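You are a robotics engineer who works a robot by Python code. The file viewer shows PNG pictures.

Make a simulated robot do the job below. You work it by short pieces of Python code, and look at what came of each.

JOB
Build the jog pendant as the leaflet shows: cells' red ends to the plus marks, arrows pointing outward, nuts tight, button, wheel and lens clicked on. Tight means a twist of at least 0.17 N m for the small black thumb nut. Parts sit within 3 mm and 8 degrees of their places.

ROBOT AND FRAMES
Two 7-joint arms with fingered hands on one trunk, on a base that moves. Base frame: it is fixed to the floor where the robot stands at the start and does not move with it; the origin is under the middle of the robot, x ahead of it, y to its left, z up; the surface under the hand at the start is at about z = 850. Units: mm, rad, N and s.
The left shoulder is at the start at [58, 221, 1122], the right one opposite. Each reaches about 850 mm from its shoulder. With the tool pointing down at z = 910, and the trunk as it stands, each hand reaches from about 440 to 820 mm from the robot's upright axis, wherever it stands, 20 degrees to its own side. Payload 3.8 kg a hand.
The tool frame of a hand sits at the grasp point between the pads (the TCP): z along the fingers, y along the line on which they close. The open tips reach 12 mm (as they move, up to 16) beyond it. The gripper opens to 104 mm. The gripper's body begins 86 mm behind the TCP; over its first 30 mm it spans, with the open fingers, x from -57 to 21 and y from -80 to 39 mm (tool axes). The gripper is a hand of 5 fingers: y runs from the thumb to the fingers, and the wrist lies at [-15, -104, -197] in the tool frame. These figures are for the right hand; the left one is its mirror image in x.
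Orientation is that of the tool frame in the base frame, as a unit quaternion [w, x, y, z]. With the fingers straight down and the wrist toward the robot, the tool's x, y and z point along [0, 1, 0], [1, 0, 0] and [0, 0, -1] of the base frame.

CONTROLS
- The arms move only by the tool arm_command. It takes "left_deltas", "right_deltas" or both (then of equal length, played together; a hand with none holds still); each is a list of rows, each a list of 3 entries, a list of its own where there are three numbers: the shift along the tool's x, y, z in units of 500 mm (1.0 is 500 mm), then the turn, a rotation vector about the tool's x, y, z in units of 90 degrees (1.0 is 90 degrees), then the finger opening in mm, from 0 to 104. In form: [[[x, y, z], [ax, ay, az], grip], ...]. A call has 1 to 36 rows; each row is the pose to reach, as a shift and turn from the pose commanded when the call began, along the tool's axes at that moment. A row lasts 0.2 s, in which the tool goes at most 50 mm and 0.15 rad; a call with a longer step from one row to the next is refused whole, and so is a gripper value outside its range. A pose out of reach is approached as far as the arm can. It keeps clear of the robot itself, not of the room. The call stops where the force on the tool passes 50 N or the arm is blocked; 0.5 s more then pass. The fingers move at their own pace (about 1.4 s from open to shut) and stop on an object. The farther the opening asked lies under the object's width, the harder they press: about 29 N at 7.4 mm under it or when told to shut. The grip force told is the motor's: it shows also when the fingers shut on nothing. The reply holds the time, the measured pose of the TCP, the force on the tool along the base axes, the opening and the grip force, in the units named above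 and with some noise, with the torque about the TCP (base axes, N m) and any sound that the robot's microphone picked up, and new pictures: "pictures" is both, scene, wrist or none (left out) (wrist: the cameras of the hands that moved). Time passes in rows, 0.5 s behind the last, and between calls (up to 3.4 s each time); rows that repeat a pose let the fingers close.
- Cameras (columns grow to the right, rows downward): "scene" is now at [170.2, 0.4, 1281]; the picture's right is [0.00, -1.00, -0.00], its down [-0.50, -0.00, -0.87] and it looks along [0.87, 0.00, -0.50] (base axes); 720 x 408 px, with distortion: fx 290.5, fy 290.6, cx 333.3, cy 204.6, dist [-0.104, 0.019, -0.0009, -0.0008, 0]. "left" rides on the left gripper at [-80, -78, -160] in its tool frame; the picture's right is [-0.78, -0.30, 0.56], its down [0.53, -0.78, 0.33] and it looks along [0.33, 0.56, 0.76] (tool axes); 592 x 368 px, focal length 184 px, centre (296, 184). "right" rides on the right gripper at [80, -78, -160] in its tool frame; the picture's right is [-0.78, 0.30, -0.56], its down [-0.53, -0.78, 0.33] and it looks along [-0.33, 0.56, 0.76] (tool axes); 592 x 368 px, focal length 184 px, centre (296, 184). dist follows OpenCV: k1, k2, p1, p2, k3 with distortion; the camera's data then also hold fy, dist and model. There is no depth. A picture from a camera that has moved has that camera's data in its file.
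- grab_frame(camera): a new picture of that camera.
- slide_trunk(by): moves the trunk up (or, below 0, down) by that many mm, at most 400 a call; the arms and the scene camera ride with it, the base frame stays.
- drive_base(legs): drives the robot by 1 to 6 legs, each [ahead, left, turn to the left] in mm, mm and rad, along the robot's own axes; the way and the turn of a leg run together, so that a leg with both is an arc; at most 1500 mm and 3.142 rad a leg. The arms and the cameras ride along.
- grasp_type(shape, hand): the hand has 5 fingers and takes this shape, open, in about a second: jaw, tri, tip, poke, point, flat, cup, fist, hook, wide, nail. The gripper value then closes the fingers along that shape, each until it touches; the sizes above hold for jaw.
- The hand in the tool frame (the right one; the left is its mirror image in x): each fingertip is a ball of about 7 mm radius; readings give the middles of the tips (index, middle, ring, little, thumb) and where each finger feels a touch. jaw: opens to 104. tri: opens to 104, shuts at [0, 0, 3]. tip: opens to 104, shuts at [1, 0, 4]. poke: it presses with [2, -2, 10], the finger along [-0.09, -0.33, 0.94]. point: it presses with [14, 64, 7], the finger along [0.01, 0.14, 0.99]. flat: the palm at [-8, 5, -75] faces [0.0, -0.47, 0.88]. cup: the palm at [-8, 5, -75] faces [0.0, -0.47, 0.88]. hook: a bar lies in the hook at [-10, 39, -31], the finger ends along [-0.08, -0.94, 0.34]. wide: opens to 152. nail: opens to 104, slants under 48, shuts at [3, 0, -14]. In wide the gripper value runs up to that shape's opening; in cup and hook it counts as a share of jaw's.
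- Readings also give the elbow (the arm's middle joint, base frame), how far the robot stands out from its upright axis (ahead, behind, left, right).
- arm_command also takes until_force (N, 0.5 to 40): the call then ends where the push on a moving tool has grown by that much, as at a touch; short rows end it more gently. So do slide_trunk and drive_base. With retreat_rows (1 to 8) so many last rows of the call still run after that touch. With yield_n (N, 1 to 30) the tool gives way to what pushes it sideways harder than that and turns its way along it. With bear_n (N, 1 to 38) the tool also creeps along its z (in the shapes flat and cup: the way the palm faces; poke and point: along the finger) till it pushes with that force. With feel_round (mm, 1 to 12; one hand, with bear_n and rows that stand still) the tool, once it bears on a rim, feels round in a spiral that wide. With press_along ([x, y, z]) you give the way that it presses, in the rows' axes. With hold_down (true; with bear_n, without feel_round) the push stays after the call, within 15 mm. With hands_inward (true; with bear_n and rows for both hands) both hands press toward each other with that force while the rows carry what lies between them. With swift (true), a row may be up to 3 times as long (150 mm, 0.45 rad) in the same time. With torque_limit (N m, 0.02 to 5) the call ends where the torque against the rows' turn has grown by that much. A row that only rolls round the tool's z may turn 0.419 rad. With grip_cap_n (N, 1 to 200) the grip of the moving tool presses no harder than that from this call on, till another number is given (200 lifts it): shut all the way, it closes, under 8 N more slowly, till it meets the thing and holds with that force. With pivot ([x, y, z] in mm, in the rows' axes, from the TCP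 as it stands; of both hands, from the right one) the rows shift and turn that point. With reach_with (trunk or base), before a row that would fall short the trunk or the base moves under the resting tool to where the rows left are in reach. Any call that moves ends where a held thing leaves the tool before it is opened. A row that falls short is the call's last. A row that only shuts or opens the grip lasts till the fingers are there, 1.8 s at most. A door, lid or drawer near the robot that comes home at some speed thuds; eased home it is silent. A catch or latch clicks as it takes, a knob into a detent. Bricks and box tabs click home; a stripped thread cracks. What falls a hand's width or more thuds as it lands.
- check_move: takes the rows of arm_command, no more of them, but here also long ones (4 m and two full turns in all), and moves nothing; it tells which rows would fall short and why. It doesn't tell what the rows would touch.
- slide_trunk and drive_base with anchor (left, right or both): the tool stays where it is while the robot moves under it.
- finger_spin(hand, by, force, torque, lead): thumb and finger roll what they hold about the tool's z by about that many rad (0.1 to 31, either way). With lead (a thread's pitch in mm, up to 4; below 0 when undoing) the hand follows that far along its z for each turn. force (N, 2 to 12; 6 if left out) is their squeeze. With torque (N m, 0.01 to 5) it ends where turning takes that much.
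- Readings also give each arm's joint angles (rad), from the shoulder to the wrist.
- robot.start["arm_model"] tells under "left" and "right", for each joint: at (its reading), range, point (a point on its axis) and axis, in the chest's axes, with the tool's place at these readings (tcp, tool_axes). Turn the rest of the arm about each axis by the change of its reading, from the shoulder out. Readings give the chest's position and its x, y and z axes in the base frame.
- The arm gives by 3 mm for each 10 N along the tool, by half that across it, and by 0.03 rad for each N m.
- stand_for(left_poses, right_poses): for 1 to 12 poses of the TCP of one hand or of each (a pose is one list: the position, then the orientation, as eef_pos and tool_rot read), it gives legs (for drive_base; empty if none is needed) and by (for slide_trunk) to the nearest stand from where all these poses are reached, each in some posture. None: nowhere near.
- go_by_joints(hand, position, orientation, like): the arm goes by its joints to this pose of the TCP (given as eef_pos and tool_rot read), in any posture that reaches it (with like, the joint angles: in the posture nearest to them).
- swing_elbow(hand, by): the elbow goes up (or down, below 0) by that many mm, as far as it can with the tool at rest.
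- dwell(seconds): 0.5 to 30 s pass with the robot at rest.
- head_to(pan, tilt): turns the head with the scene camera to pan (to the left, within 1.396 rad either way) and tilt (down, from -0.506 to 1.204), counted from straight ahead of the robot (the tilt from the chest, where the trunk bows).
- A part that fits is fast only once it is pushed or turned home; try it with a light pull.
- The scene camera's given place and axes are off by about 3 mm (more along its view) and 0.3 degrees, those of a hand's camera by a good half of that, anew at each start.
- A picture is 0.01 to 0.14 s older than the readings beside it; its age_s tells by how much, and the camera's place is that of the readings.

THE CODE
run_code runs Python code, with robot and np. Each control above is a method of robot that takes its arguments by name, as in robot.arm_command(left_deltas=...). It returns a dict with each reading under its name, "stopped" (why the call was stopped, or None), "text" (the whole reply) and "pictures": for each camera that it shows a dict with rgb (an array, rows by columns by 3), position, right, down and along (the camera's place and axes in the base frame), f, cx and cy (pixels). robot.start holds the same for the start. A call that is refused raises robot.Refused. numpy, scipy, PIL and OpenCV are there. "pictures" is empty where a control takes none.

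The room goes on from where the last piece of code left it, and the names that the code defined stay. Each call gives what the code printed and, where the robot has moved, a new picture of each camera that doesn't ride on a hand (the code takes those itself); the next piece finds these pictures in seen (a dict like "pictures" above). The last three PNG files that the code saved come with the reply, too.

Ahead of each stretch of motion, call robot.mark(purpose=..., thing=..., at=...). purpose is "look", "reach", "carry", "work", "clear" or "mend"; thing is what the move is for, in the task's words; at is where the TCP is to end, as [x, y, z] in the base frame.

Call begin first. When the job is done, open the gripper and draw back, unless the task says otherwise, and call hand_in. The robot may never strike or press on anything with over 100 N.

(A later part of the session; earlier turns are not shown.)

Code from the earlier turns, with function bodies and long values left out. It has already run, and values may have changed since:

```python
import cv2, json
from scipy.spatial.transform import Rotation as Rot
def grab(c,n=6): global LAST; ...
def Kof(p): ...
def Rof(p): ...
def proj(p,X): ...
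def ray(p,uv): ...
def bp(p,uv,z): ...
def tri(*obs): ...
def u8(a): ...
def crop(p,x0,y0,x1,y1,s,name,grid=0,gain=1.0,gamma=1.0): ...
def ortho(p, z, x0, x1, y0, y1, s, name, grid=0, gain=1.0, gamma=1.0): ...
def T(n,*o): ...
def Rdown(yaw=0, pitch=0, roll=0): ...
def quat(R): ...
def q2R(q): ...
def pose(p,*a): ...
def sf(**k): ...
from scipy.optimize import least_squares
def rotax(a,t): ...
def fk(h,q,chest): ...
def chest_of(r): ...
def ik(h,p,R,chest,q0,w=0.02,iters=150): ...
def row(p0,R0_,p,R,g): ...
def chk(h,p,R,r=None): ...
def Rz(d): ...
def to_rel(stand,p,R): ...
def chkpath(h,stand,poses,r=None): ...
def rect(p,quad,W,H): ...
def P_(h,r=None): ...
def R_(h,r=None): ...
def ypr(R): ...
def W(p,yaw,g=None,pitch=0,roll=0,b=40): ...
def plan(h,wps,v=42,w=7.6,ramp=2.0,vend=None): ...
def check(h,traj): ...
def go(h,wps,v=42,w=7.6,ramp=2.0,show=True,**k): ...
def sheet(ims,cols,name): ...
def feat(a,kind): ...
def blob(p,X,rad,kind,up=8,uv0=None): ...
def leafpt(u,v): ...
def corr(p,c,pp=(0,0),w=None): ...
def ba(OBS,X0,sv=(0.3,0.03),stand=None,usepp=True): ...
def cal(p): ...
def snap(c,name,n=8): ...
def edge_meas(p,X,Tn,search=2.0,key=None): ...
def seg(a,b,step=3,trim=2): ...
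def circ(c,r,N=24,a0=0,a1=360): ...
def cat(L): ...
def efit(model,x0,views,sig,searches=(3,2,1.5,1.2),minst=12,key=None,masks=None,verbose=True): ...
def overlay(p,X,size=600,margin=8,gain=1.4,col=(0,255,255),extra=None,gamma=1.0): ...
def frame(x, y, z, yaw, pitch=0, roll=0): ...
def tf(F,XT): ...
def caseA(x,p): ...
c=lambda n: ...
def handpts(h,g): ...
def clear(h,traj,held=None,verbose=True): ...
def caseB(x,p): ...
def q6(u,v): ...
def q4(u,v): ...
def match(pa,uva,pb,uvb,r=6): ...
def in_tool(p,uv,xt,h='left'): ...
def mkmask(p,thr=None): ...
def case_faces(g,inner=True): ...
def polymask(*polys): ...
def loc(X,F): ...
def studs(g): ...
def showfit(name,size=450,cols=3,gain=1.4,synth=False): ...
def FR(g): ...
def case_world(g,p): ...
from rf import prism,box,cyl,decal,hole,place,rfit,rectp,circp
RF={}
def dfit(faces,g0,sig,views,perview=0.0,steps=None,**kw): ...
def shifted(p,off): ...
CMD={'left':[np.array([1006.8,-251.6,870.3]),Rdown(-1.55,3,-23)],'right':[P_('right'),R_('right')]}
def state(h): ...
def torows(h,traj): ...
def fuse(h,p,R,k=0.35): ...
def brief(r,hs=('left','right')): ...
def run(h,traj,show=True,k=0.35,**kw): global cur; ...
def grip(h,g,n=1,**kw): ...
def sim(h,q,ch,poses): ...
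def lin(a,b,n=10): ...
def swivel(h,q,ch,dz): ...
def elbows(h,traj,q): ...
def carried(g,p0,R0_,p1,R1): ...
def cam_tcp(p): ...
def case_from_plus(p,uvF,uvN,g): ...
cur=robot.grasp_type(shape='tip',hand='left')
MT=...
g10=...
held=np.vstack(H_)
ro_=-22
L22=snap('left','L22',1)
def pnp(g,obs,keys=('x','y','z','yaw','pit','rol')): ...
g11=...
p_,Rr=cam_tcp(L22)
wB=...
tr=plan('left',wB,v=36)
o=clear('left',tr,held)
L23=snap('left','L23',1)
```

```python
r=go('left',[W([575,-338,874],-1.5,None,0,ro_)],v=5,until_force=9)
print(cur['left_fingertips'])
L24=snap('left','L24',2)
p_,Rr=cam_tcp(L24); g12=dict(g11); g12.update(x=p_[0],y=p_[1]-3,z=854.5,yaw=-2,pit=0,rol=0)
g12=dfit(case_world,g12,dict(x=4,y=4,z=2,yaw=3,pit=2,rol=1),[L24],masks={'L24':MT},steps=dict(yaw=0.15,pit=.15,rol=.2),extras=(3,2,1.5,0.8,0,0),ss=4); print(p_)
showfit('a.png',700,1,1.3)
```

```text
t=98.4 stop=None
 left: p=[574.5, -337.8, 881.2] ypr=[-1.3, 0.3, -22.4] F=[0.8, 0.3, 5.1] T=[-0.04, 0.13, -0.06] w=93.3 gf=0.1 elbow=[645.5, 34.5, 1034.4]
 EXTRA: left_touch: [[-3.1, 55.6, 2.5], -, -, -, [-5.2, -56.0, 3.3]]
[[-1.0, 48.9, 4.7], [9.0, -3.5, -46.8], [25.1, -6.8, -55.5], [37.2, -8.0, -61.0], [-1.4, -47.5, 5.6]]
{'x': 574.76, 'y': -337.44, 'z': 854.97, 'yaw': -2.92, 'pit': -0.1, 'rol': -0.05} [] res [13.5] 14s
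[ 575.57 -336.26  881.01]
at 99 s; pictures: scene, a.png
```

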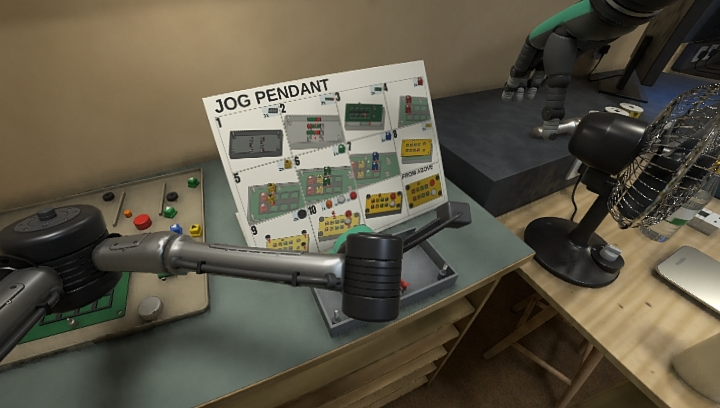

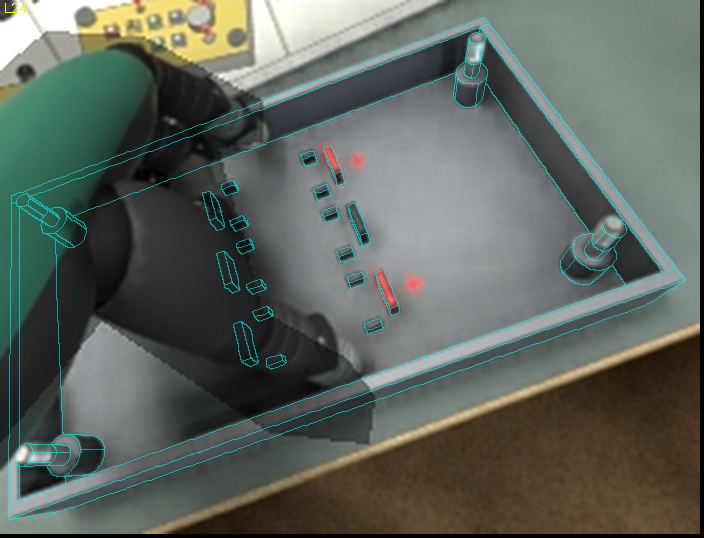

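```python
robot.mark(purpose='clear',thing='case',at=[575,-330,935])
r=grip('left',64,k=0.0,show=False)
CMD['left'][0]=np.array([575,-338,878.5])
r=go('left',[W([575,-336,905],-3,40,0,-18,b=15),W([580,-315,945],-15,30,0,-8)],v=25,k=0.5)
L25=snap('left','L25'); S7=snap('scene','S7')
MT2=polymask([(150,200),(215,145),(250,147),(285,170),(306,195),(304,212),(296,215),(316,240),(316,262),(285,268),(235,248),(200,290),(150,368),(0,368),(0,230)])
CASE=dfit(case_world,g12,dict(x=3,y=3,z=1.5,yaw=2),[L25],masks={'L25':MT2},steps=dict(yaw=0.15),extras=(2,1.2,0.6,0,0),ss=4)
showfit('a.png',700,1,1.3)
sheet([ortho(c(n),865,690,880,-60,80,3.4,None,grid=20,gain=1.2) for n in ('L3','L5','S7')],3,'b.png')
```

```text
t=101.9 stop=None
 left: p=[579.9, -315.6, 942.9] ypr=[-14.9, -0.0, -8.1] F=[-1.1, 0.1, -0.2] T=[0.0, -0.01, 0.02] w=28.5 gf=0.0 elbow=[655.1, 34.1, 1082.6]
{'x': 574.27, 'y': -339.25, 'z': 855.87, 'yaw': -2.87} [] res [10.5] 8s
at 102 s; pictures: scene, a.png, b.png
```

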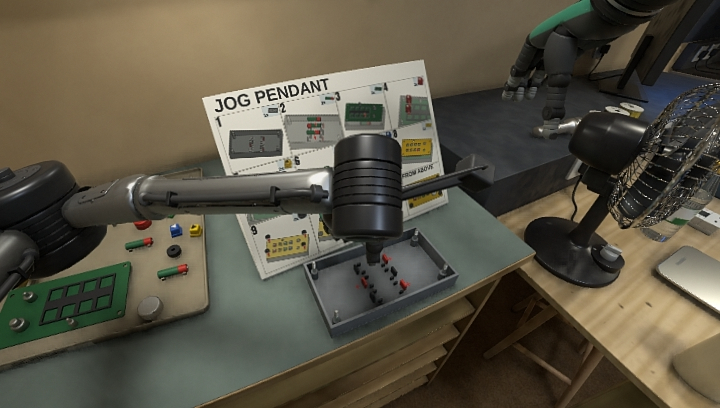

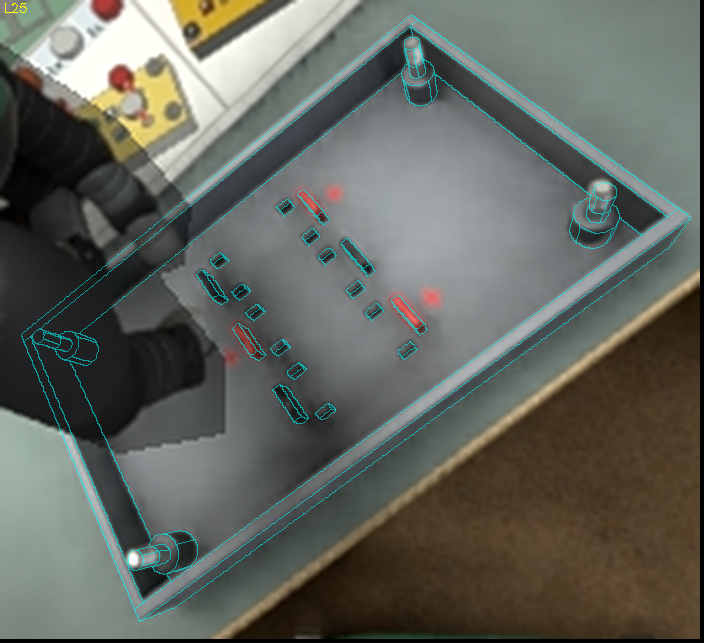

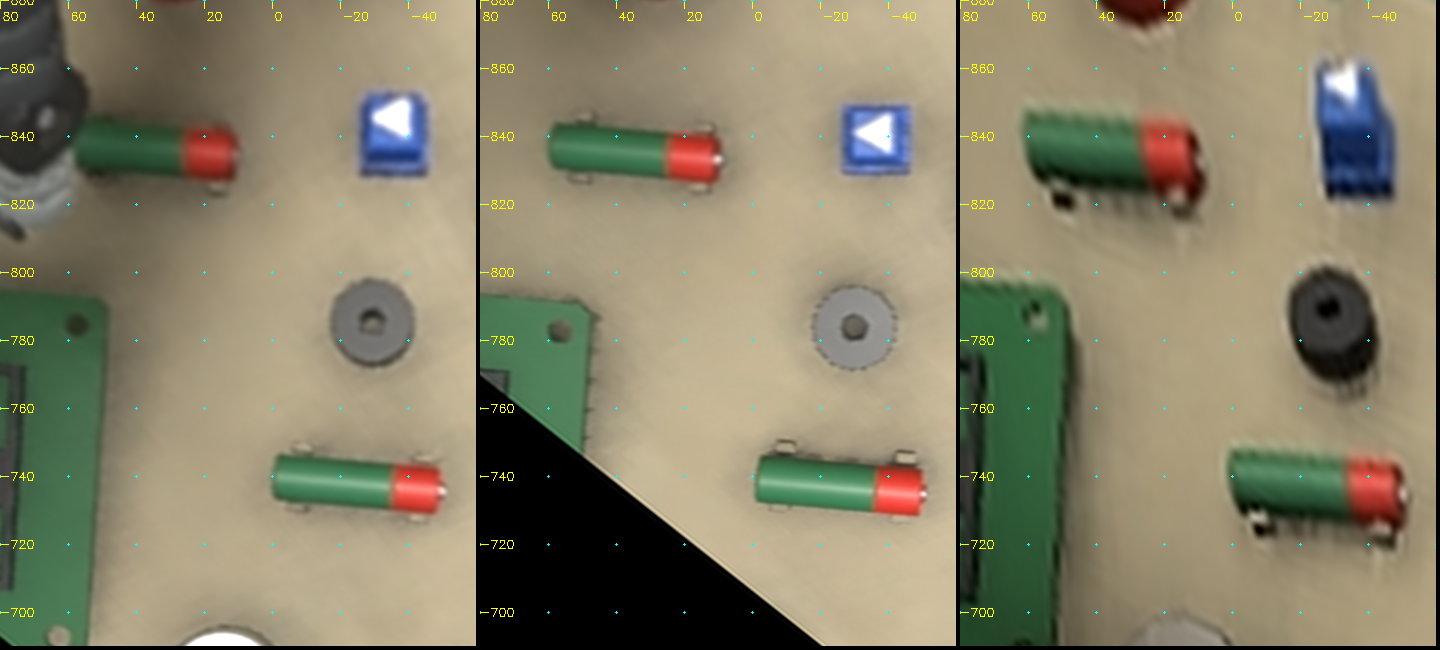

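```python
RYU=np.array([[0,0,1],[0,1,0],[-1,0,0.]])  # prism axis w -> u
def cell_faces(g):
    h=g['Lb']/2; r=g['r']
    F=cyl(0,0,r,-h,h-g['Lr'],'cg','cg',24,grp=2)+cyl(0,0,r,h-g['Lr'],h,'cr','cr',24,grp=2)+cyl(0,0,2.3,h,h+g['nub'],'cn','cn',8,grp=8)
    return place(F,(np.zeros(3),RYU))
def cell_world(g,p): return place(cell_faces(g),FR(g))
CG=dict(r=7.1,Lb=49,Lr=15,nub=1.2,pit=0,rol=0)
cellA=dfit(cell_world,dict(CG,x=835.5,y=35,z=865,yaw=-4),dict(x=3,y=3,z=3,yaw=3,r=.5,Lb=2,Lr=2),[c('L5'),c('L4'),c('S7'),c('R0')],perview=0.7,steps=dict(yaw=.5,r=.15),extras=(1,0.5,0,0,0)); showfit('a.png',330,4)
cellB=dfit(cell_world,dict(CG,x=738,y=-25,z=865,yaw=-4),dict(x=3,y=3,z=3,yaw=3,r=.5,Lb=2,Lr=2),[c('L3'),c('L5'),c('L4'),c('S7')],perview=0.7,steps=dict(yaw=.5,r=.15),extras=(1,0.5,0,0,0)); showfit('b.png',330,4)
CG.update(r=(cellA['r']+cellB['r'])/2,Lb=(cellA['Lb']+cellB['Lb'])/2,Lr=(cellA['Lr']+cellB['Lr'])/2)
u=tri((c('S0'),(207,243.7)),(c('L0'),(295.5,187)))[0]; print(u)
cellC=dfit(cell_world,dict(CG,x=u[0],y=u[1],z=865,yaw=-4),dict(x=3,y=3,z=1,yaw=3),[c('S0'),c('L0'),c('R0')],perview=0.5,steps=dict(yaw=.5,r=.15),extras=(1,0.5,0,0,0)); showfit('c.png',330,4)
```

```text
{'x': 835.62, 'y': 34.99, 'z': 864.12, 'yaw': -4.87, 'r': 6.91, 'Lb': 47.7, 'Lr': 13.49} [-0.04 -0.57 -0.06  0.32  0.36  0.2   0.1  -0.03 -0.2  -0.38  0.24  0.01] res [11.1, 11.3, 16.7, 10.4] 8s
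{'x': 737.81, 'y': -24.92, 'z': 863.77, 'yaw': -4.86, 'r': 7.08, 'Lb': 48.0, 'Lr': 13.35} [ 0.5   0.08  0.03 -0.33 -0.55  0.06 -0.17  0.43 -0.08 -0.02  0.04 -0.08] res [17.2, 18.1, 18.1, 20.2] 8s
[715.02 299.57 864.8 ]
{'x': 714.4, 'y': 299.53, 'z': 864.47, 'yaw': -5.5} [-0.13  0.4   0.12  0.04 -0.04 -0.13  0.07 -0.35 -0.13] res [11.2, 12.1, 11.3] 4s
at 102 s; pictures: a.png, b.png, c.png
```

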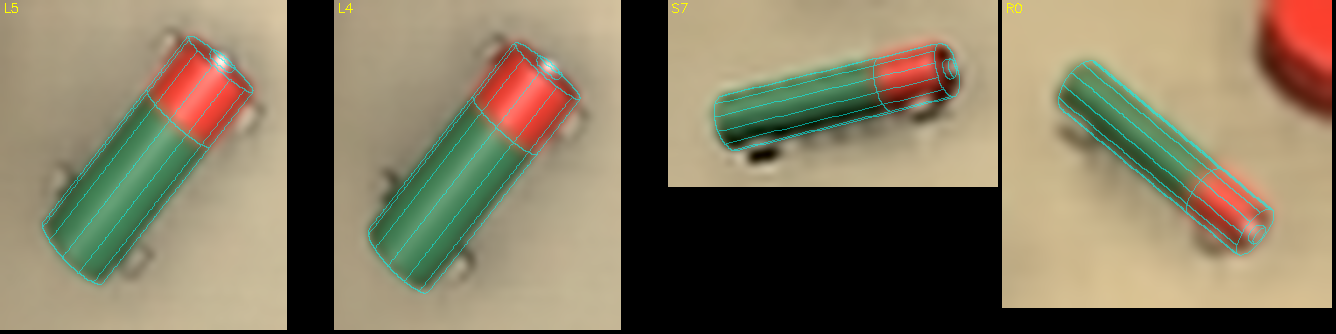

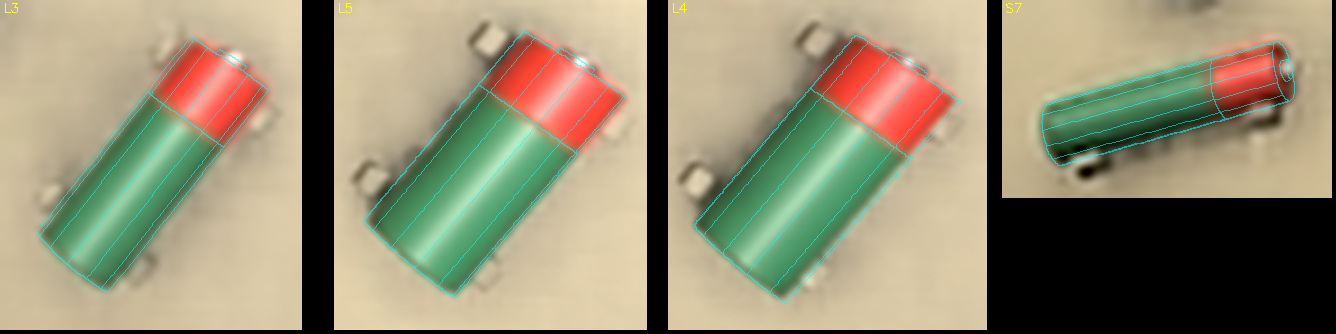

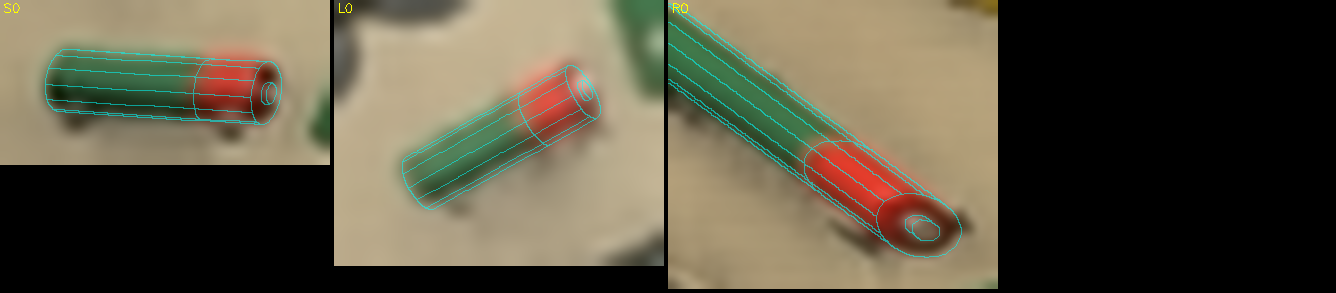

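```python
def handpts(h,g,shape=None):
    sx=1 if h=='right' else -1; y=g/2+7; shape=shape or cur[h+'_shape']
    if shape in('tip','nail'):
        S=[([0,-y,3],7),([0,-y-8,-22],11),([5,-42,-75],25),([0,y,3],7),([3,y+9,-22],10),([6,max(y+5,32),-50],11),([-12,20,-40],14),([-40,15,-50],14),([-45,30,-80],14),([8,28,-85],14)]
    else:
        S=[([0,-y,0],8),([0,-y-3,-30],12),([5,-42,-75],25),([6,y,0],8),([-11,y,0],8),([-28,y,0],8),([-43,y,-20],8),([6,y+6,-30],10),([-45,y+5,-45],10),([8,max(y-15,25),-70],12),([-45,max(y-15,25),-75],12)]
    S+=[([-18,0,-105],40),([-18,-45,-135],42),([-15,-72,-155],48),([-15,-104,-197],52),([80,-78,-160],12),([90,-95,-183],27)]
    return np.array([np.array(s[0])*[sx,1,1] for s in S],float),np.array([s[1] for s in S],float)
def go(h,wps,v=42,w=7.6,ramp=2.0,show=True,held=None,minc=12,dry=False,**k):
    tr=plan(h,wps,v,w,ramp); c_=check(h,tr)
    if np.linalg.norm(tr[-1,:3]-state(h)[:3])>60 or dry:
        o=clear(h,tr,held,verbose=False); m=o.min(0); E=elbows(h,tr,cur[h+'_joint angles'])
        if dry or m[:4].min()<minc+8 or E[:,2].min()<985: print('clear leaf-hand,leaf-arm,back,left',m[:4].round(0),'held',m[6:].round(0),'elbow zmin',E[:,2].min().round(0),'end',E[-1,:3].round(0),'rows',len(tr),c_ if dry else '')
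        if dry: return tr
        if m[:4].min()<minc or (held is not None and m[6]<minc) or E[:,2].min()<955: raise RuntimeError('too close')
    if 'every row is in reach' not in c_: raise RuntimeError(c_)
    return run(h,tr,show=show,**k)
NS=[26]
def look(cam='left',n=6):
    NS[0]+=1; return snap(cam,cam[0].upper()+str(NS[0]),n)
robot.mark(purpose='reach',thing='cell for the middle holder',at=[738,-26,868])
wps=[W([645,-165,950],-15,26,0,0,b=60),W([700,-70,945],-8,26,b=50),W([737.8,-25.7,893],-4.9,26)]
r=go('left',wps); print(cur['left_fingertips'])
La=look(); Sa=look('scene')
crop(La,220,120,420,320,4,'a.png',gain=1.3,grid=20)
```

```text
t=104.5 stop=None
 left: p=[734.6, -25.4, 892.0] ypr=[-4.9, -0.2, 0.3] F=[-0.2, 0.0, 0.6] T=[-0.03, 0.0, -0.01] w=25.5 gf=0.1 elbow=[545.4, 314.1, 1121.6]
[[0.2, 20.6, 4.3], [9.4, -4.6, -46.8], [25.4, -6.9, -54.8], [37.0, -7.7, -62.1], [-0.5, -22.4, 2.9]]
at 104 s; pictures: scene, a.png
```

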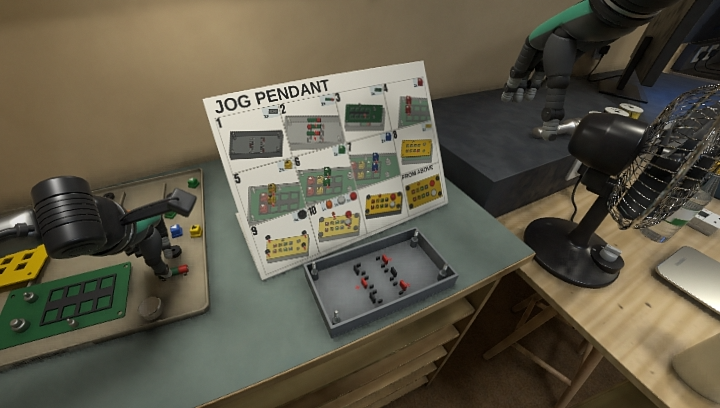

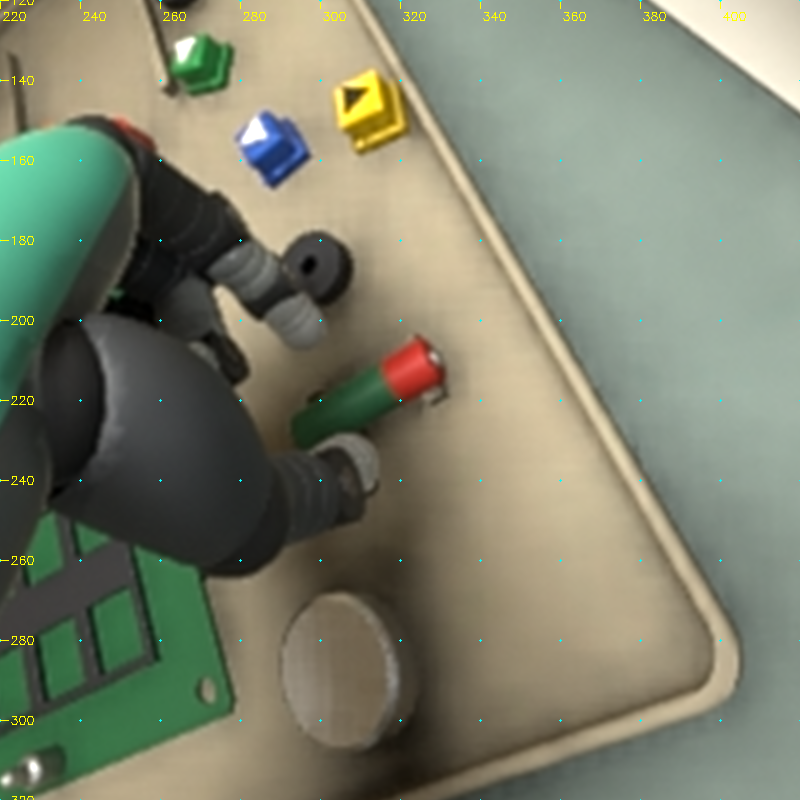

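```python
def handmask(p,grow=0):
    t,R=cam_tcp(p); raw=p; tips=np.array(p['read']['left_fingertips']); uv=proj(p,t+tips[[0,4]]@R.T)
    m=np.zeros((368,592),np.uint8)
    def cap(*S):
        for (a,ra),(b,rb) in zip(S[:-1],S[1:]):
            for k in np.linspace(0,1,14):
                q=np.array(a)*(1-k)+np.array(b)*k; cv2.circle(m,(int(q[0]*4),int(q[1]*4)),int((ra*(1-k)+rb*k+grow)*4),1,-1,8,2)
    i,th=uv
    cap(((243,162),14),((243,162)*np.array(0.45)+0.55*i+[-2,-3],11),(i+[-8,-7],9),(i,8))
    cap(((252,222),27),((252,222)*np.array(0.55)+0.45*th+[-7,9],25),(th+[-10,3],12),(th,9.5))
    cv2.fillPoly(m,[np.int32([(250,175),(273,188),(284,212),(277,219),(245,205)])],1)
    cv2.fillPoly(m,[np.int32([(0,235),(85,218),(135,222),(200,168),(240,147),(256,165),(250,200),(235,245),(192,295),(186,368),(0,368)])],1)
    return m>0
def tcp_of(p):
    t,R=cam_tcp(p); return t,R
def fit_on(p,world,g,sig,**kw):
    kw.setdefault('extras',(1.5,0.8,0,0,0)); kw.setdefault('steps',dict(yaw=0.5,pit=.5,rol=1))
    return dfit(world,g,sig,[p],masks={p['name']:handmask(p)} if p['cam']=='left' else None,**kw)
gb=fit_on(La,cell_world,dict(cellB,**{k:CG[k] for k in ('r','Lb','Lr')},z=864),dict(x=3,y=3,z=0.7,yaw=3))
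p_,Rr=cam_tcp(La); print('cam tcp',p_,'read',P_('left'),'cmd',CMD['left'][0],'rel',p_-FR(gb)[0])
v=dfit.last[2][0]; im1=v.show(cell_world(gb,La),400)
q=dict(La); q['rgb']=La['rgb']*(1-0.5*handmask(La)[...,None]*np.array([0,1,1])); im2=crop(q,220,140,340,280,2.85,None,gain=1.6)
gs=dfit(case_world,CASE,dict(x=3,y=3,z=1.5,yaw=2),[Sa],steps=dict(yaw=0.15),extras=(1.5,0.8,0,0),ss=4)
sheet([im1,im2,dfit.last[2][0].show(case_world(gs,Sa),520)],3,'a.png')
```

```text
{'x': 737.79, 'y': -26.3, 'z': 863.97, 'yaw': -4.44} [] res [11.8] 1s
cam tcp [735.98 -25.78 891.49] read [734.6 -25.4 892. ] cmd [736.68 -25.59 892.65] rel [-1.81  0.53 27.52]
{'x': 574.8, 'y': -339.76, 'z': 855.31, 'yaw': -2.78} [] res [12.5] 4s
at 104 s; pictures: a.png
```

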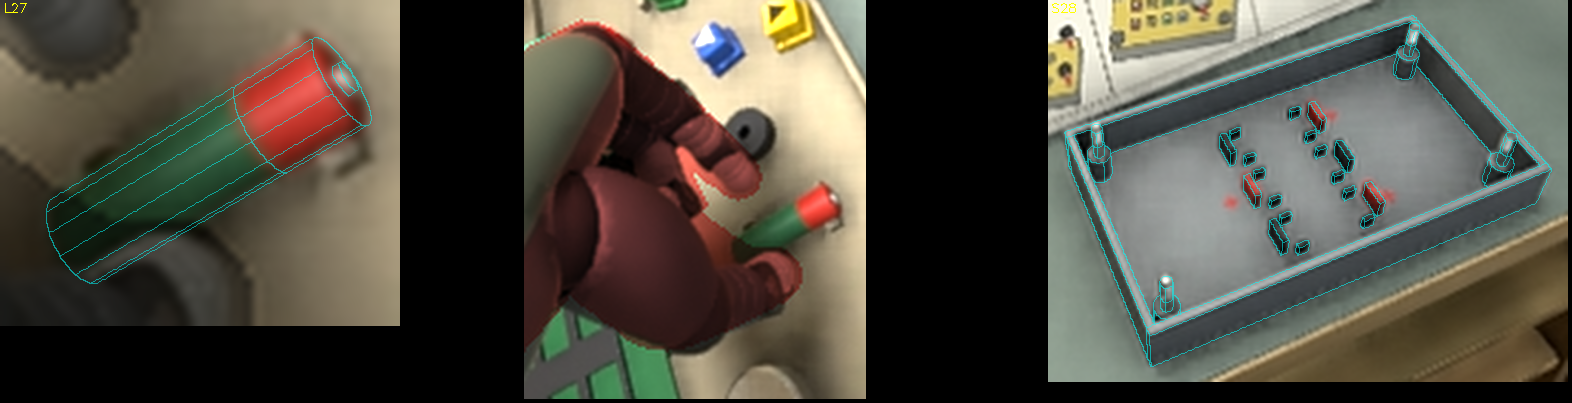

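```python
def handmask(p,grow=0):
    t,R=cam_tcp(p); tips=np.array(p['read']['left_fingertips']); uv=proj(p,t+tips[[0,4]]@R.T)
    m=np.zeros((368,592),np.uint8)
    def cap(*S):
        for (a,ra),(b,rb) in zip(S[:-1],S[1:]):
            for k in np.linspace(0,1,14):
                q=np.array(a)*(1-k)+np.array(b)*k; cv2.circle(m,(int(q[0]*4),int(q[1]*4)),int((ra*(1-k)+rb*k+grow)*4),1,-1,8,2)
    i,th=uv
    cap(((243,162),14),((243,162)*np.array(0.45)+0.55*i+[0,-4],11),(i+[-8,-7],9),(i,8))
    cap(((250,222),26),((252,222)*np.array(0.55)+0.45*th+[-8,12],24),(th+[-12,5],11),(th,9))
    cv2.fillPoly(m,[np.int32([(250,175),(273,188),(284,212),(277,219),(245,205)])],1)
    cv2.fillPoly(m,[np.int32([(0,235),(85,218),(135,222),(200,168),(240,147),(256,165),(250,200),(235,245),(192,295),(186,368),(0,368)])],1)
    return m>0
def descend(h,dxy,dz,dyaw=0,g=None,fast=6,slow=1.6,slowlen=5,**kw):
    s=state(h); D=abs(dz); ds=[]; d=0
    nf=int(np.ceil(max(D-slowlen,0)/fast)); ns=int(np.ceil(min(D,slowlen)/slow))
    ds=list(np.linspace(0,max(D-slowlen,0),nf+1)[1:])+list(np.linspace(max(D-slowlen,0),D,ns+1)[1:])
    tr=[]
    for i,d in enumerate(ds):
        k=min(1,(i+1)/max(1,min(nf,2))); t=s.copy(); t[:2]+=np.array(dxy[:2])*k; t[2]+=np.sign(dz)*d; t[3]+=dyaw*k
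        if g is not None: t[6]=g
        tr.append(t)
    return run(h,np.array(tr),**kw)
rel=p_-FR(gb)[0]
r=descend('left',np.array([0,-0.8])-rel[:2],2.5-rel[2],until_force=2); print(cur['left_fingertips'])
Lb=look(); 
gb2=fit_on(Lb,cell_world,gb,dict(x=2,y=2,z=0.7,yaw=3)); p_,Rr=cam_tcp(Lb); print('cam tcp',p_,'read',P_('left'),'cmd',CMD['left'][0],'rel',p_-FR(gb2)[0])
showfit('a.png',400,1,1.5,True)
```

```text
t=106.3 stop=None
 left: p=[739.1, -25.5, 867.5] ypr=[-4.9, -0.3, 0.4] F=[-0.3, 0.0, 0.1] T=[0.02, 0.0, 0.02] w=25.5 gf=0.0 elbow=[549.1, 310.8, 1117.2]
[[0.2, 20.6, 4.3], [9.4, -4.6, -46.8], [25.4, -6.9, -54.8], [37.0, -7.7, -62.1], [-0.5, -22.4, 2.9]]
{'x': 737.67, 'y': -25.74, 'z': 863.63, 'yaw': -5.89} [] res [12.3] 1s
cam tcp [739.09 -25.72 867.48] read [739.1 -25.5 867.5] cmd [738.7  -26.42 867.58] rel [1.42 0.02 3.85]
at 106 s; pictures: scene, a.png
```

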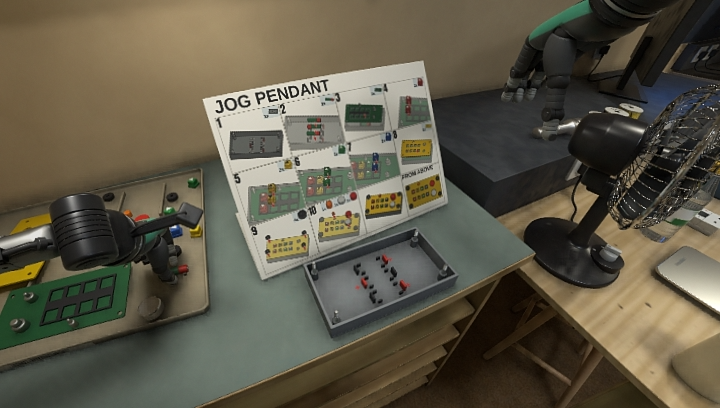

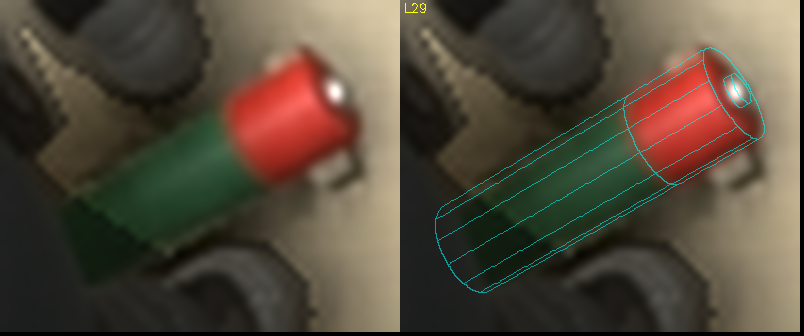

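```python
r=descend('left',[-0.8,0],-4,slow=0.8,until_force=2)
z_touch=P_('left')[2]
r=grip('left',4,n=2,grip_cap_n=8,k=0.2); print(cur['left_fingertips'])
Lc=look(); gb3=fit_on(Lc,cell_world,gb2,dict(x=2,y=2,z=0.7,yaw=3)); p_,Rr=cam_tcp(Lc); print('cam tcp',p_,'read',P_('left'),'cmd',CMD['left'][0],'rel',p_-FR(gb3)[0])
showfit('a.png',400,1,1.5,True)
```

```text
t=107.3 stop=stopped in row 3 (left hand): the force on the tool changed by as much as was asked; the commanded pose now lies on the row's line, as far along as the tool got
 left: p=[738.7, -25.9, 867.1] ypr=[-4.9, -0.1, 0.4] F=[0.7, 0.2, 1.9] T=[0.0, -0.02, -0.01] w=25.4 gf=0.1 elbow=[550.1, 308.8, 1114.1]
 EXTRA: left_touch: [[-2.9, 22.6, 13.0], -, -, -, -] | stopped in row 3 (left hand): the force on the tool changed by as much as was asked; the commanded pose now lies on the row's line, as far along as the tool got
t=108.6 stop=None
 left: p=[738.6, -26.6, 867.3] ypr=[-4.9, -0.3, 0.4] F=[0.6, 0.3, 0.8] T=[0.01, 0.0, -0.01] w=9.9 gf=8.1 elbow=[549.8, 313.9, 1115.5]
 EXTRA: left_mean force: [0.09, 0.22, 0.47] | left_touch: [[-0.7, 7.2, 5.8], -, -, -, [0.1, -6.6, 3.8]] | right_mean force: [0.01, 0.07, -0.2]
[[-1.6, 12.2, 4.4], [9.2, -3.9, -50.2], [24.6, -6.6, -58.3], [35.6, -7.8, -63.9], [-0.5, -12.0, 3.0]]
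{'x': 736.83, 'y': -26.26, 'z': 863.5, 'yaw': -4.67} [] res [16.3] 1s
cam tcp [738.01 -26.6  867.22] read [738.6 -26.6 867.3] cmd [738.68 -26.04 867.14] rel [ 1.18 -0.34  3.72]
at 109 s; pictures: scene, a.png
```

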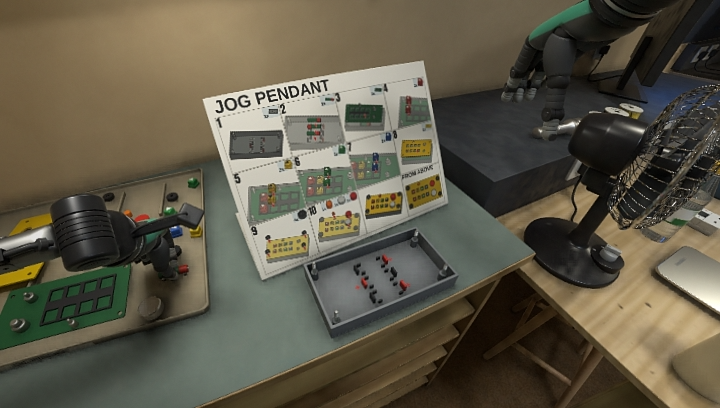

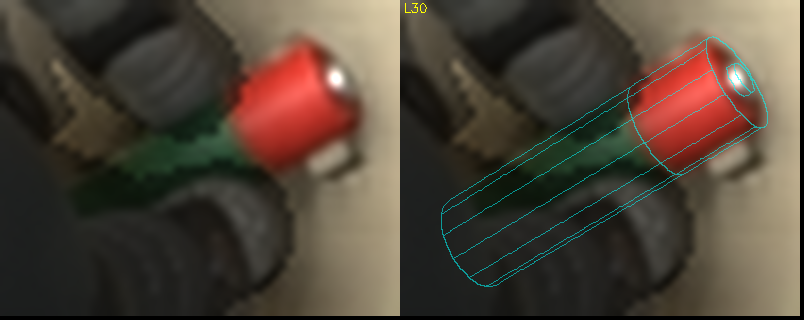

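```python
def inhand(g,p):
    t,R=cam_tcp(p); o,Rp=FR(g); return R.T@(o-t),R.T@Rp
def part_at(IH,t,R,g):
    o=t+R@IH[0]; e=Rot.from_matrix(R@IH[1]).as_euler('ZYX',degrees=True); g=dict(g)
    g.update(x=o[0],y=o[1],z=o[2],yaw=(e[0]+90+180)%360-180,pit=e[1],rol=e[2]); return g
def in_case(C,u,v,w,dyaw=0):
    o,R=FR(C); return o+R@np.array([u,v,w],float),R@Rz(dyaw)
def tcp_for(IH,Fr,yaw_hint):
    R=Fr[1]@IH[1].T; a=ypr(R); a[0]+=360*np.round((yaw_hint-a[0])/360)
    return Fr[0]-R@IH[0],a
CASE.update(x=574.5,y=-339.5,z=855.2,yaw=-2.83,pit=0,rol=0)
IH=inhand(dict(gb3,yaw=-4.8),Lc); print(IH[0])
t,a=tcp_for(IH,in_case(CASE,0.8,0,29,180),-183); print(t,a)
robot.mark(purpose='carry',thing='cell to the middle holder',at=[float(v) for v in (t-[0,0,18]).round(0)])
s=state('left')
wps=[W(s[:3]+[0,0,45],-5,b=20),W([690,-85,945],-45,b=50),W([625,-200,945],-105,b=60),W(t+[0,6,42],-172,b=25),W(t,a[0])]
r=go('left',wps); print(cur['left_joint angles'])
Ld=look(); Sd=look('scene')
crop(Ld,160,80,520,340,3.4,'a.png',gain=1.3,grid=20)
```

```text
[ 0.21 -1.2   3.72]
[ 573.26 -340.    887.92] [-182.97   -0.13    0.41]
t=114.5 stop=None
 left: p=[573.8, -339.6, 887.9] ypr=[176.8, 0.1, 0.4] F=[0.0, 0.0, -0.2] T=[0.01, 0.02, 0.01] w=9.0 gf=8.3 elbow=[631.0, -32.6, 1065.2]
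 EXTRA: left_touch: [[-0.9, 7.7, 5.3], -, -, -, [-0.2, -7.2, 4.7]]
[1.497, 0.222, -1.332, 1.241, 1.941, -1.707, -1.604]
at 114 s; pictures: scene, a.png
```

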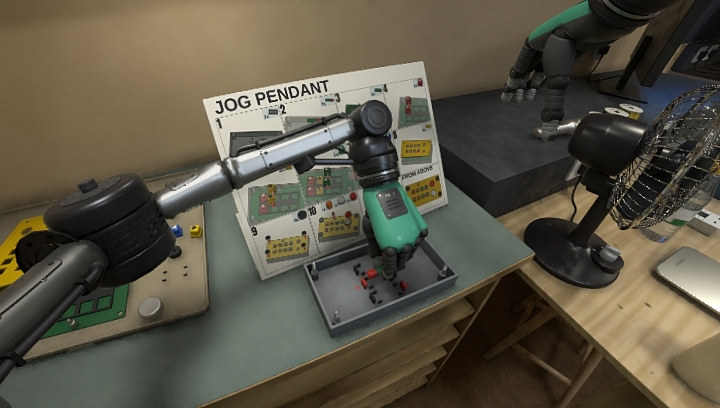

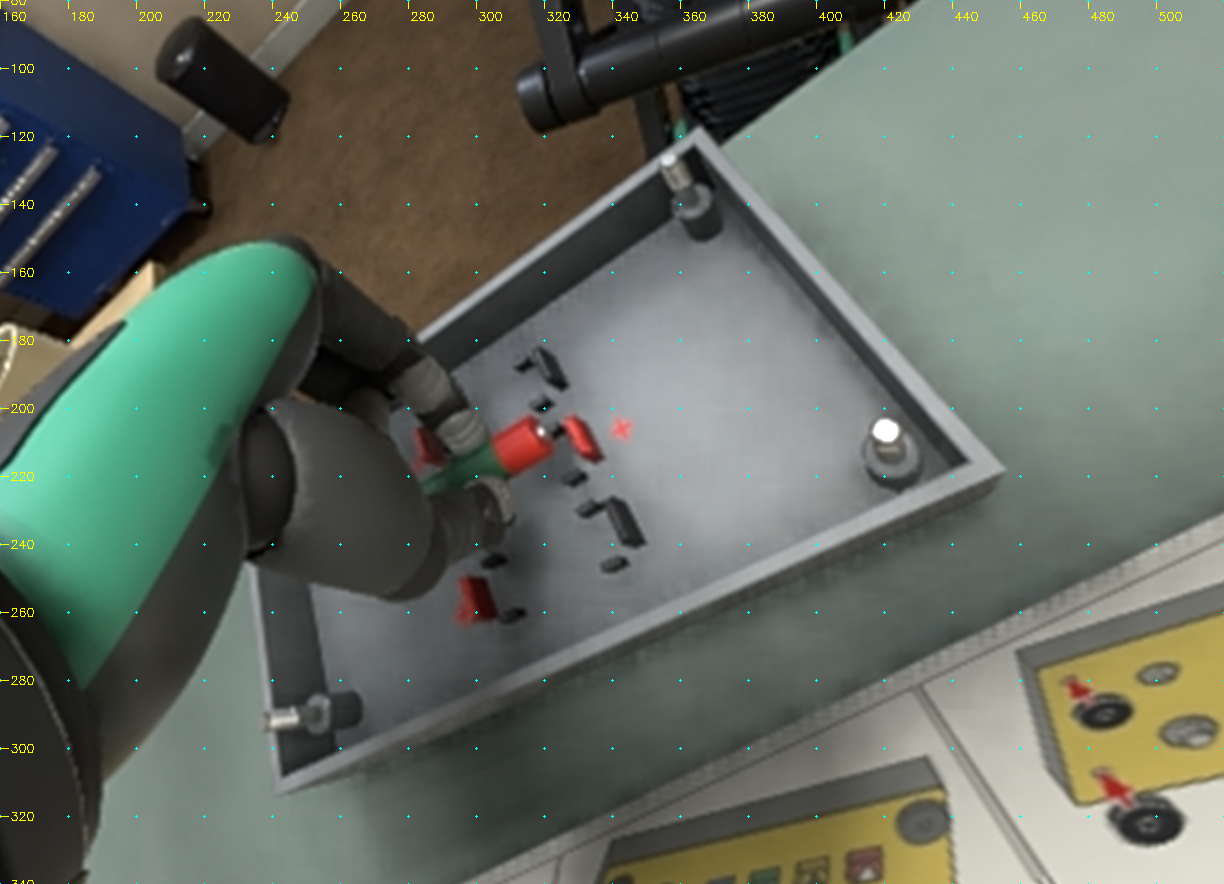

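```python
def held_frame(IH,g,t,R):
    o=IH[0]+[g['hx'],g['hy'],g['hz']]; Rh=Rot.from_euler('xyz',[g['ax'],g['ay'],g['az']],degrees=True).as_matrix()@IH[1]
    return t+R@o,R@Rh,(o,Rh)
H0=dict(hx=0,hy=0,hz=0,ax=0,ay=0,az=0)
def fit_held(p,faces,IH,sig,grow=0,**kw):
    t,R=cam_tcp(p)
    kw.setdefault('extras',(1.2,0.6,0,0,0))
    g=dfit(lambda g,p:place(faces,held_frame(IH,g,t,R)[:2]),H0,sig,[p],masks={p['name']:handmask(p,grow)},steps=dict(ax=1,ay=1,az=1),**kw)
    o,Rw,IH2=held_frame(IH,g,t,R); return (o,Rw),IH2
def blobmask(p,F,grow=2):
    m=np.zeros(p['rgb'].shape[:2],np.uint8); uv=np.vstack([RF['pj'](p,f[0])[0] for f in F]); cv2.fillConvexPoly(m,cv2.convexHull(np.int32(np.round(uv))),1)
    return cv2.dilate(m,np.ones((2*grow+1,2*grow+1),np.uint8))>0
def fit_case(p,world=None,extra=None,g0=None,sig=None,**kw):
    m=handmask(p,1) if p['cam']=='left' else np.zeros(p['rgb'].shape[:2],bool)
    if extra is not None: m=m|extra
    kw.setdefault('extras',(2,1.2,0.6,0,0))
    return dfit(world or case_world,g0 or CASE,sig or dict(x=3,y=3,z=2,yaw=1,pit=.25,rol=.25),[p],masks={p['name']:m},steps=dict(yaw=0.15,pit=.15,rol=.2),ss=4,**kw)
def relrep(Fp,C,dyaw=0):
    o,R=FR(C); d=R.T@(Fp[0]-o); e=Rot.from_matrix(R.T@Fp[1]@Rz(-dyaw)).as_euler('ZYX',degrees=True); print('part in case frame uvw',d.round(2),'ypr',e.round(1)); return d,e
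cf=cell_faces(CG)
Fp,IH2=fit_held(Ld,cf,IH,dict(hx=2,hy=.3,hz=.5,ay=4,az=4)); im1=dfit.last[2][0].show(place(cf,Fp),330,1.5)
Cd=fit_case(Ld,extra=blobmask(Ld,place(cf,Fp))); im2=dfit.last[2][0].show(case_world(Cd,Ld),600,1.3)
d,e=relrep(Fp,Cd,180)
ms=np.zeros((408,720),np.uint8); cv2.fillPoly(ms,[np.int32([(358,200),(432,200),(428,240),(408,268),(398,282),(364,282),(368,262)])],1); ms=ms>0
Cs=fit_case(Sd,extra=ms,sig=dict(x=3,y=3,z=1,yaw=1))
o,R=FR(Cs); Fs=(o+R@d,R@Rz(180+e[0]))
v=RF['View'](Sd,place(cf,Fs),margin=10); sheet([im1,im2,v.show(place(cf,Fs),450,1.8)],3,'a.png')
```

```text
{'hx': 0.73, 'hy': 0.02, 'hz': 0.06, 'ay': 3.16, 'az': -1.75} [] res [15.9] 1s
{'x': 575.83, 'y': -338.55, 'z': 854.86, 'yaw': -2.87, 'pit': 0.02, 'rol': -0.09} [] res [12.9] 13s
part in case frame uvw [ 1.98 -0.06 30.25] ypr [ 1.6 -3.3 -0.1]
{'x': 574.95, 'y': -339.71, 'z': 855.18, 'yaw': -2.74} [] res [12.1] 6s
at 114 s; pictures: a.png
```

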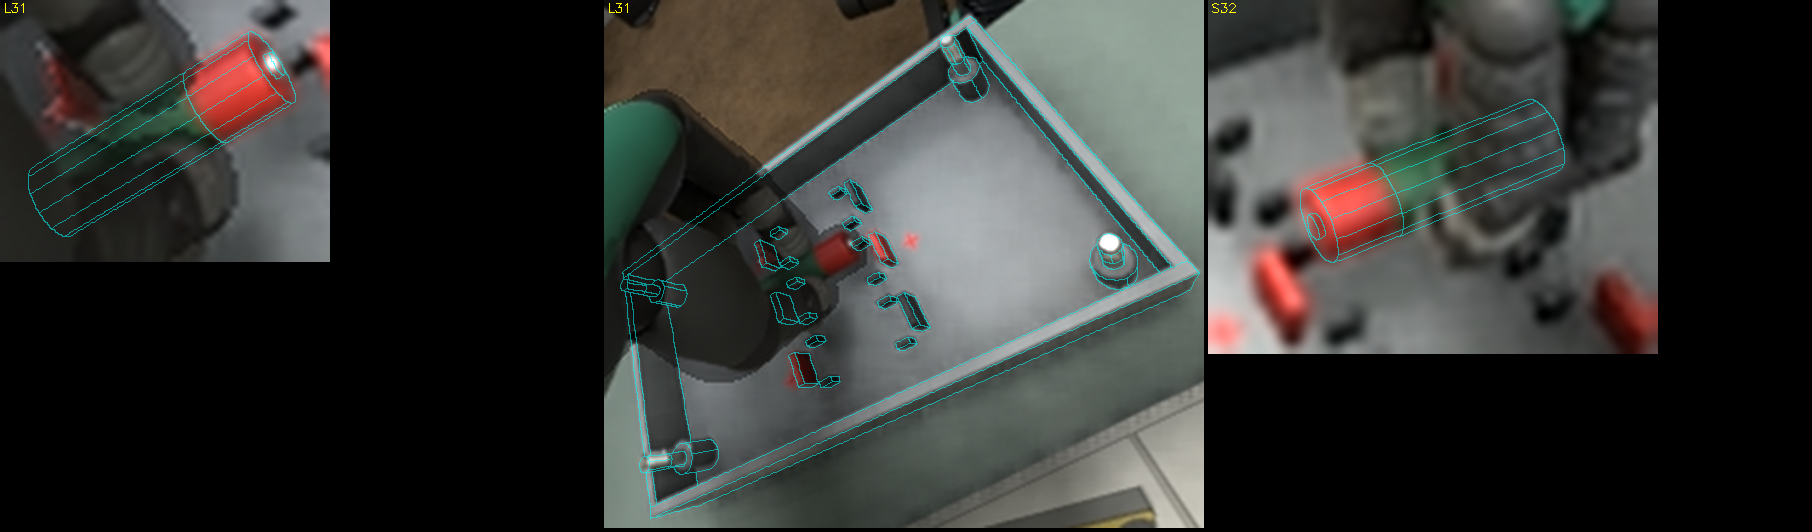

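```python
def wd(du,dv,C=None): return (FR(C or CASE)[1]@np.array([du,dv,0.]))[:2]
r=descend('left',wd(-0.8,0),-21.5,dyaw=-0.6,fast=4,slowlen=4,slow=1.2,until_force=2)
Le=look(); Fp,IH3=fit_held(Le,cf,IH2,dict(hx=1,hy=.3,hz=.5,ay=3,az=3))
Ce=fit_case(Le,extra=blobmask(Le,place(cf,Fp)),extras=(1.2,0.6,0,0)); d,e=relrep(Fp,Ce,180)
crop(Le,260,170,380,270,7,'a.png',gain=1.5)
```

```text
t=116.3 stop=stopped in row 6 (left hand): the force on the tool changed by as much as was asked; the commanded pose now lies on the row's line, as far along as the tool got
 left: p=[573.1, -340.5, 874.2] ypr=[176.5, -0.0, 0.5] F=[-1.2, -0.6, 0.6] T=[0.02, -0.02, -0.02] w=10.2 gf=8.1 elbow=[630.2, -30.2, 1054.5]
 EXTRA: left_touch: [[-1.3, 5.8, 4.7], -, -, -, [0.2, -6.9, 3.2]] | stopped in row 6 (left hand): the force on the tool changed by as much as was asked; the commanded pose now lies on the row's line, as far along as the tool got
{'hx': -1.18, 'hy': 0.06, 'hz': 0.07, 'ay': -0.55, 'az': 2.31} [] res [19.7] 1s
{'x': 575.56, 'y': -338.41, 'z': 854.87, 'yaw': -2.7, 'pit': -0.06, 'rol': 0.57} [] res [20.6] 10s
part in case frame uvw [ 0.29  0.73 16.36] ypr [-1.3 -2.6 -0.8]
at 116 s; pictures: scene, a.png
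```

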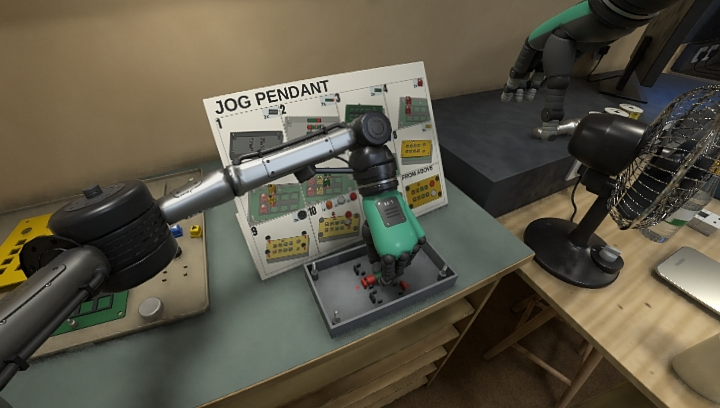

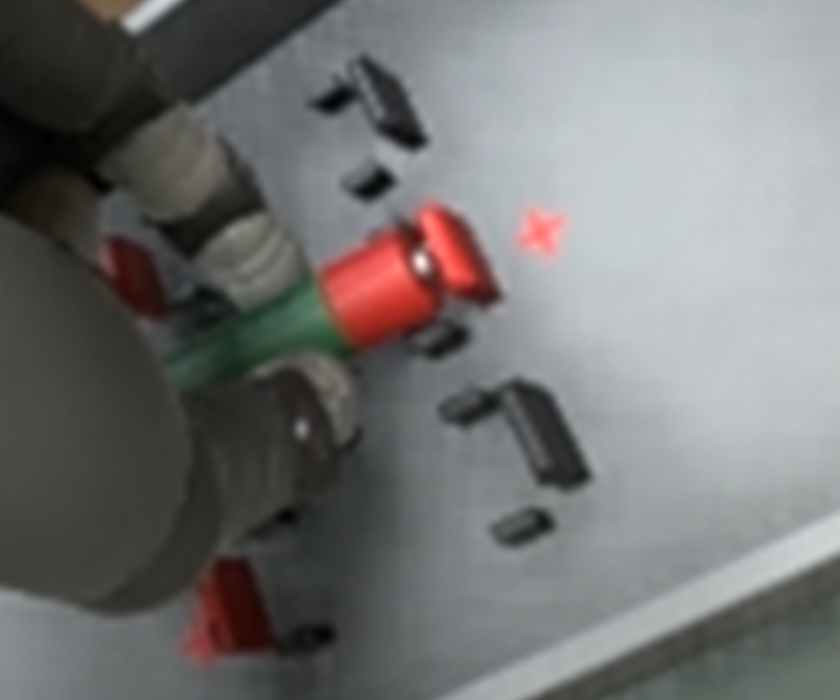

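```python
r=descend('left',wd(0.8,-0.4),-7.5,fast=2,slowlen=7.5,slow=1.2,until_force=3)
Le=look(); Fp,IH3=fit_held(Le,cf,IH3,dict(hx=1,hy=.3,hz=.5,ay=3,az=3))
Ce=fit_case(Le,extra=blobmask(Le,place(cf,Fp)),extras=(1.2,0.6,0,0)); d,e=relrep(Fp,Ce,180)
crop(Le,260,170,380,270,6,'a.png',gain=1.5)
```

```text
t=117.7 stop=stopped in row 4 (left hand): the force on the tool changed by as much as was asked; the commanded pose now lies on the row's line, as far along as the tool got
 left: p=[572.0, -339.3, 872.1] ypr=[176.6, 0.1, 0.2] F=[0.9, 3.2, 1.0] T=[0.0, 0.01, 0.01] w=9.9 gf=7.4 elbow=[626.2, -33.8, 1057.0]
 EXTRA: left_touch: [[-1.0, 6.8, 5.8], -, -, -, [-0.3, -8.3, 3.7]] | stopped in row 4 (left hand): the force on the tool changed by as much as was asked; the commanded pose now lies on the row's line, as far along as the tool got
{'hx': -0.23, 'hy': -0.04, 'hz': 0.02, 'ay': 0.86, 'az': 0.9} [] res [19.7] 1s
{'x': 575.36, 'y': -338.01, 'z': 854.68, 'yaw': -2.88, 'pit': 0.15, 'rol': -0.05} [] res [13.1] 13s
part in case frame uvw [ 0.62 -1.45 13.88] ypr [-2.  -3.6 -0.1]
at 118 s; pictures: scene, a.png
```

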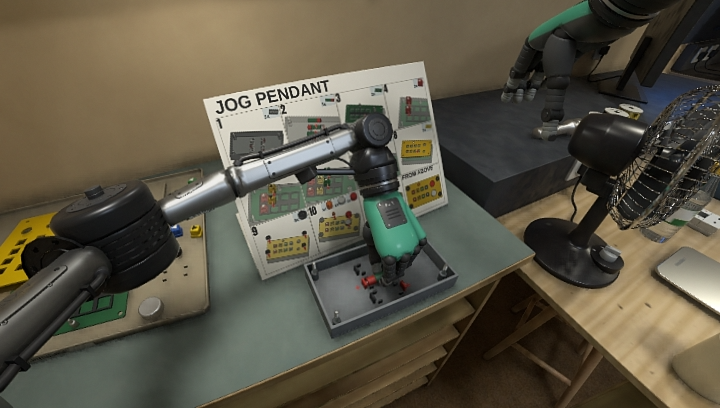

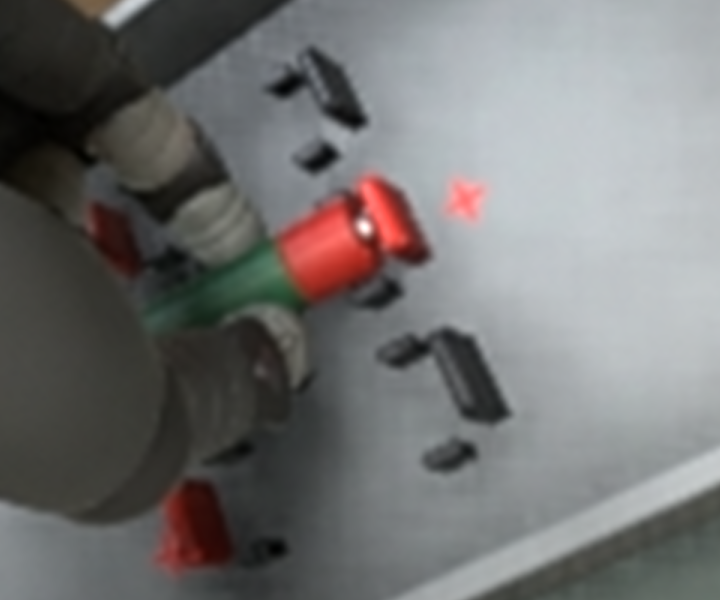

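```python
robot.mark(purpose='clear',thing='cell in the middle holder',at=[575,-335,915])
s=state('left'); s[:2]+=wd(-0.7,0.5); s[2]-=0.8; s[6]=24
r=run('left',np.array([s,s]),k=0.2,show=False)
r=go('left',[W(s[:3]+[0,0,22],-183,26,b=10),W(s[:3]+[4,12,48],-170,26)],v=20)
Lf=look(); Sf=look('scene')
Cf=fit_case(Lf,extra=blobmask(Lf,place(cf,in_case(CASE,0.8,0,11,180))),extras=(1.2,0.6,0,0))
def seated(Cx,faces): return lambda g,p: place(faces,in_case(Cx,g['u'],g['v'],g['w'],g['a']))
gg=dfit(lambda g,p:case_world(Cf,p)+seated(Cf,cf)(g,p),dict(u=0.8,v=0,w=11,a=180),dict(u=1.5,v=1,w=.5,a=2),[Lf],masks={Lf['name']:handmask(Lf)},focus=seated(Cf,cf),steps=dict(a=.5),extras=(1,0.5,0,0,0),margin=8)
showfit('a.png',500,1,1.5,True)
```

```text
t=120.1 stop=None
 left: p=[576.1, -327.2, 919.6] ypr=[-170.3, -0.2, 0.1] F=[-0.2, 0.2, 0.2] T=[-0.02, -0.01, 0.01] w=26.5 gf=0.0 elbow=[646.4, 0.3, 1069.7]
{'x': 575.15, 'y': -338.53, 'z': 854.62, 'yaw': -2.9, 'pit': -0.24, 'rol': 0.15} [] res [15.8] 5s
{'u': 1.45, 'v': 0.19, 'w': 10.94, 'a': 179.71} [] res [13.2] 2s
at 120 s; pictures: scene, a.png
```

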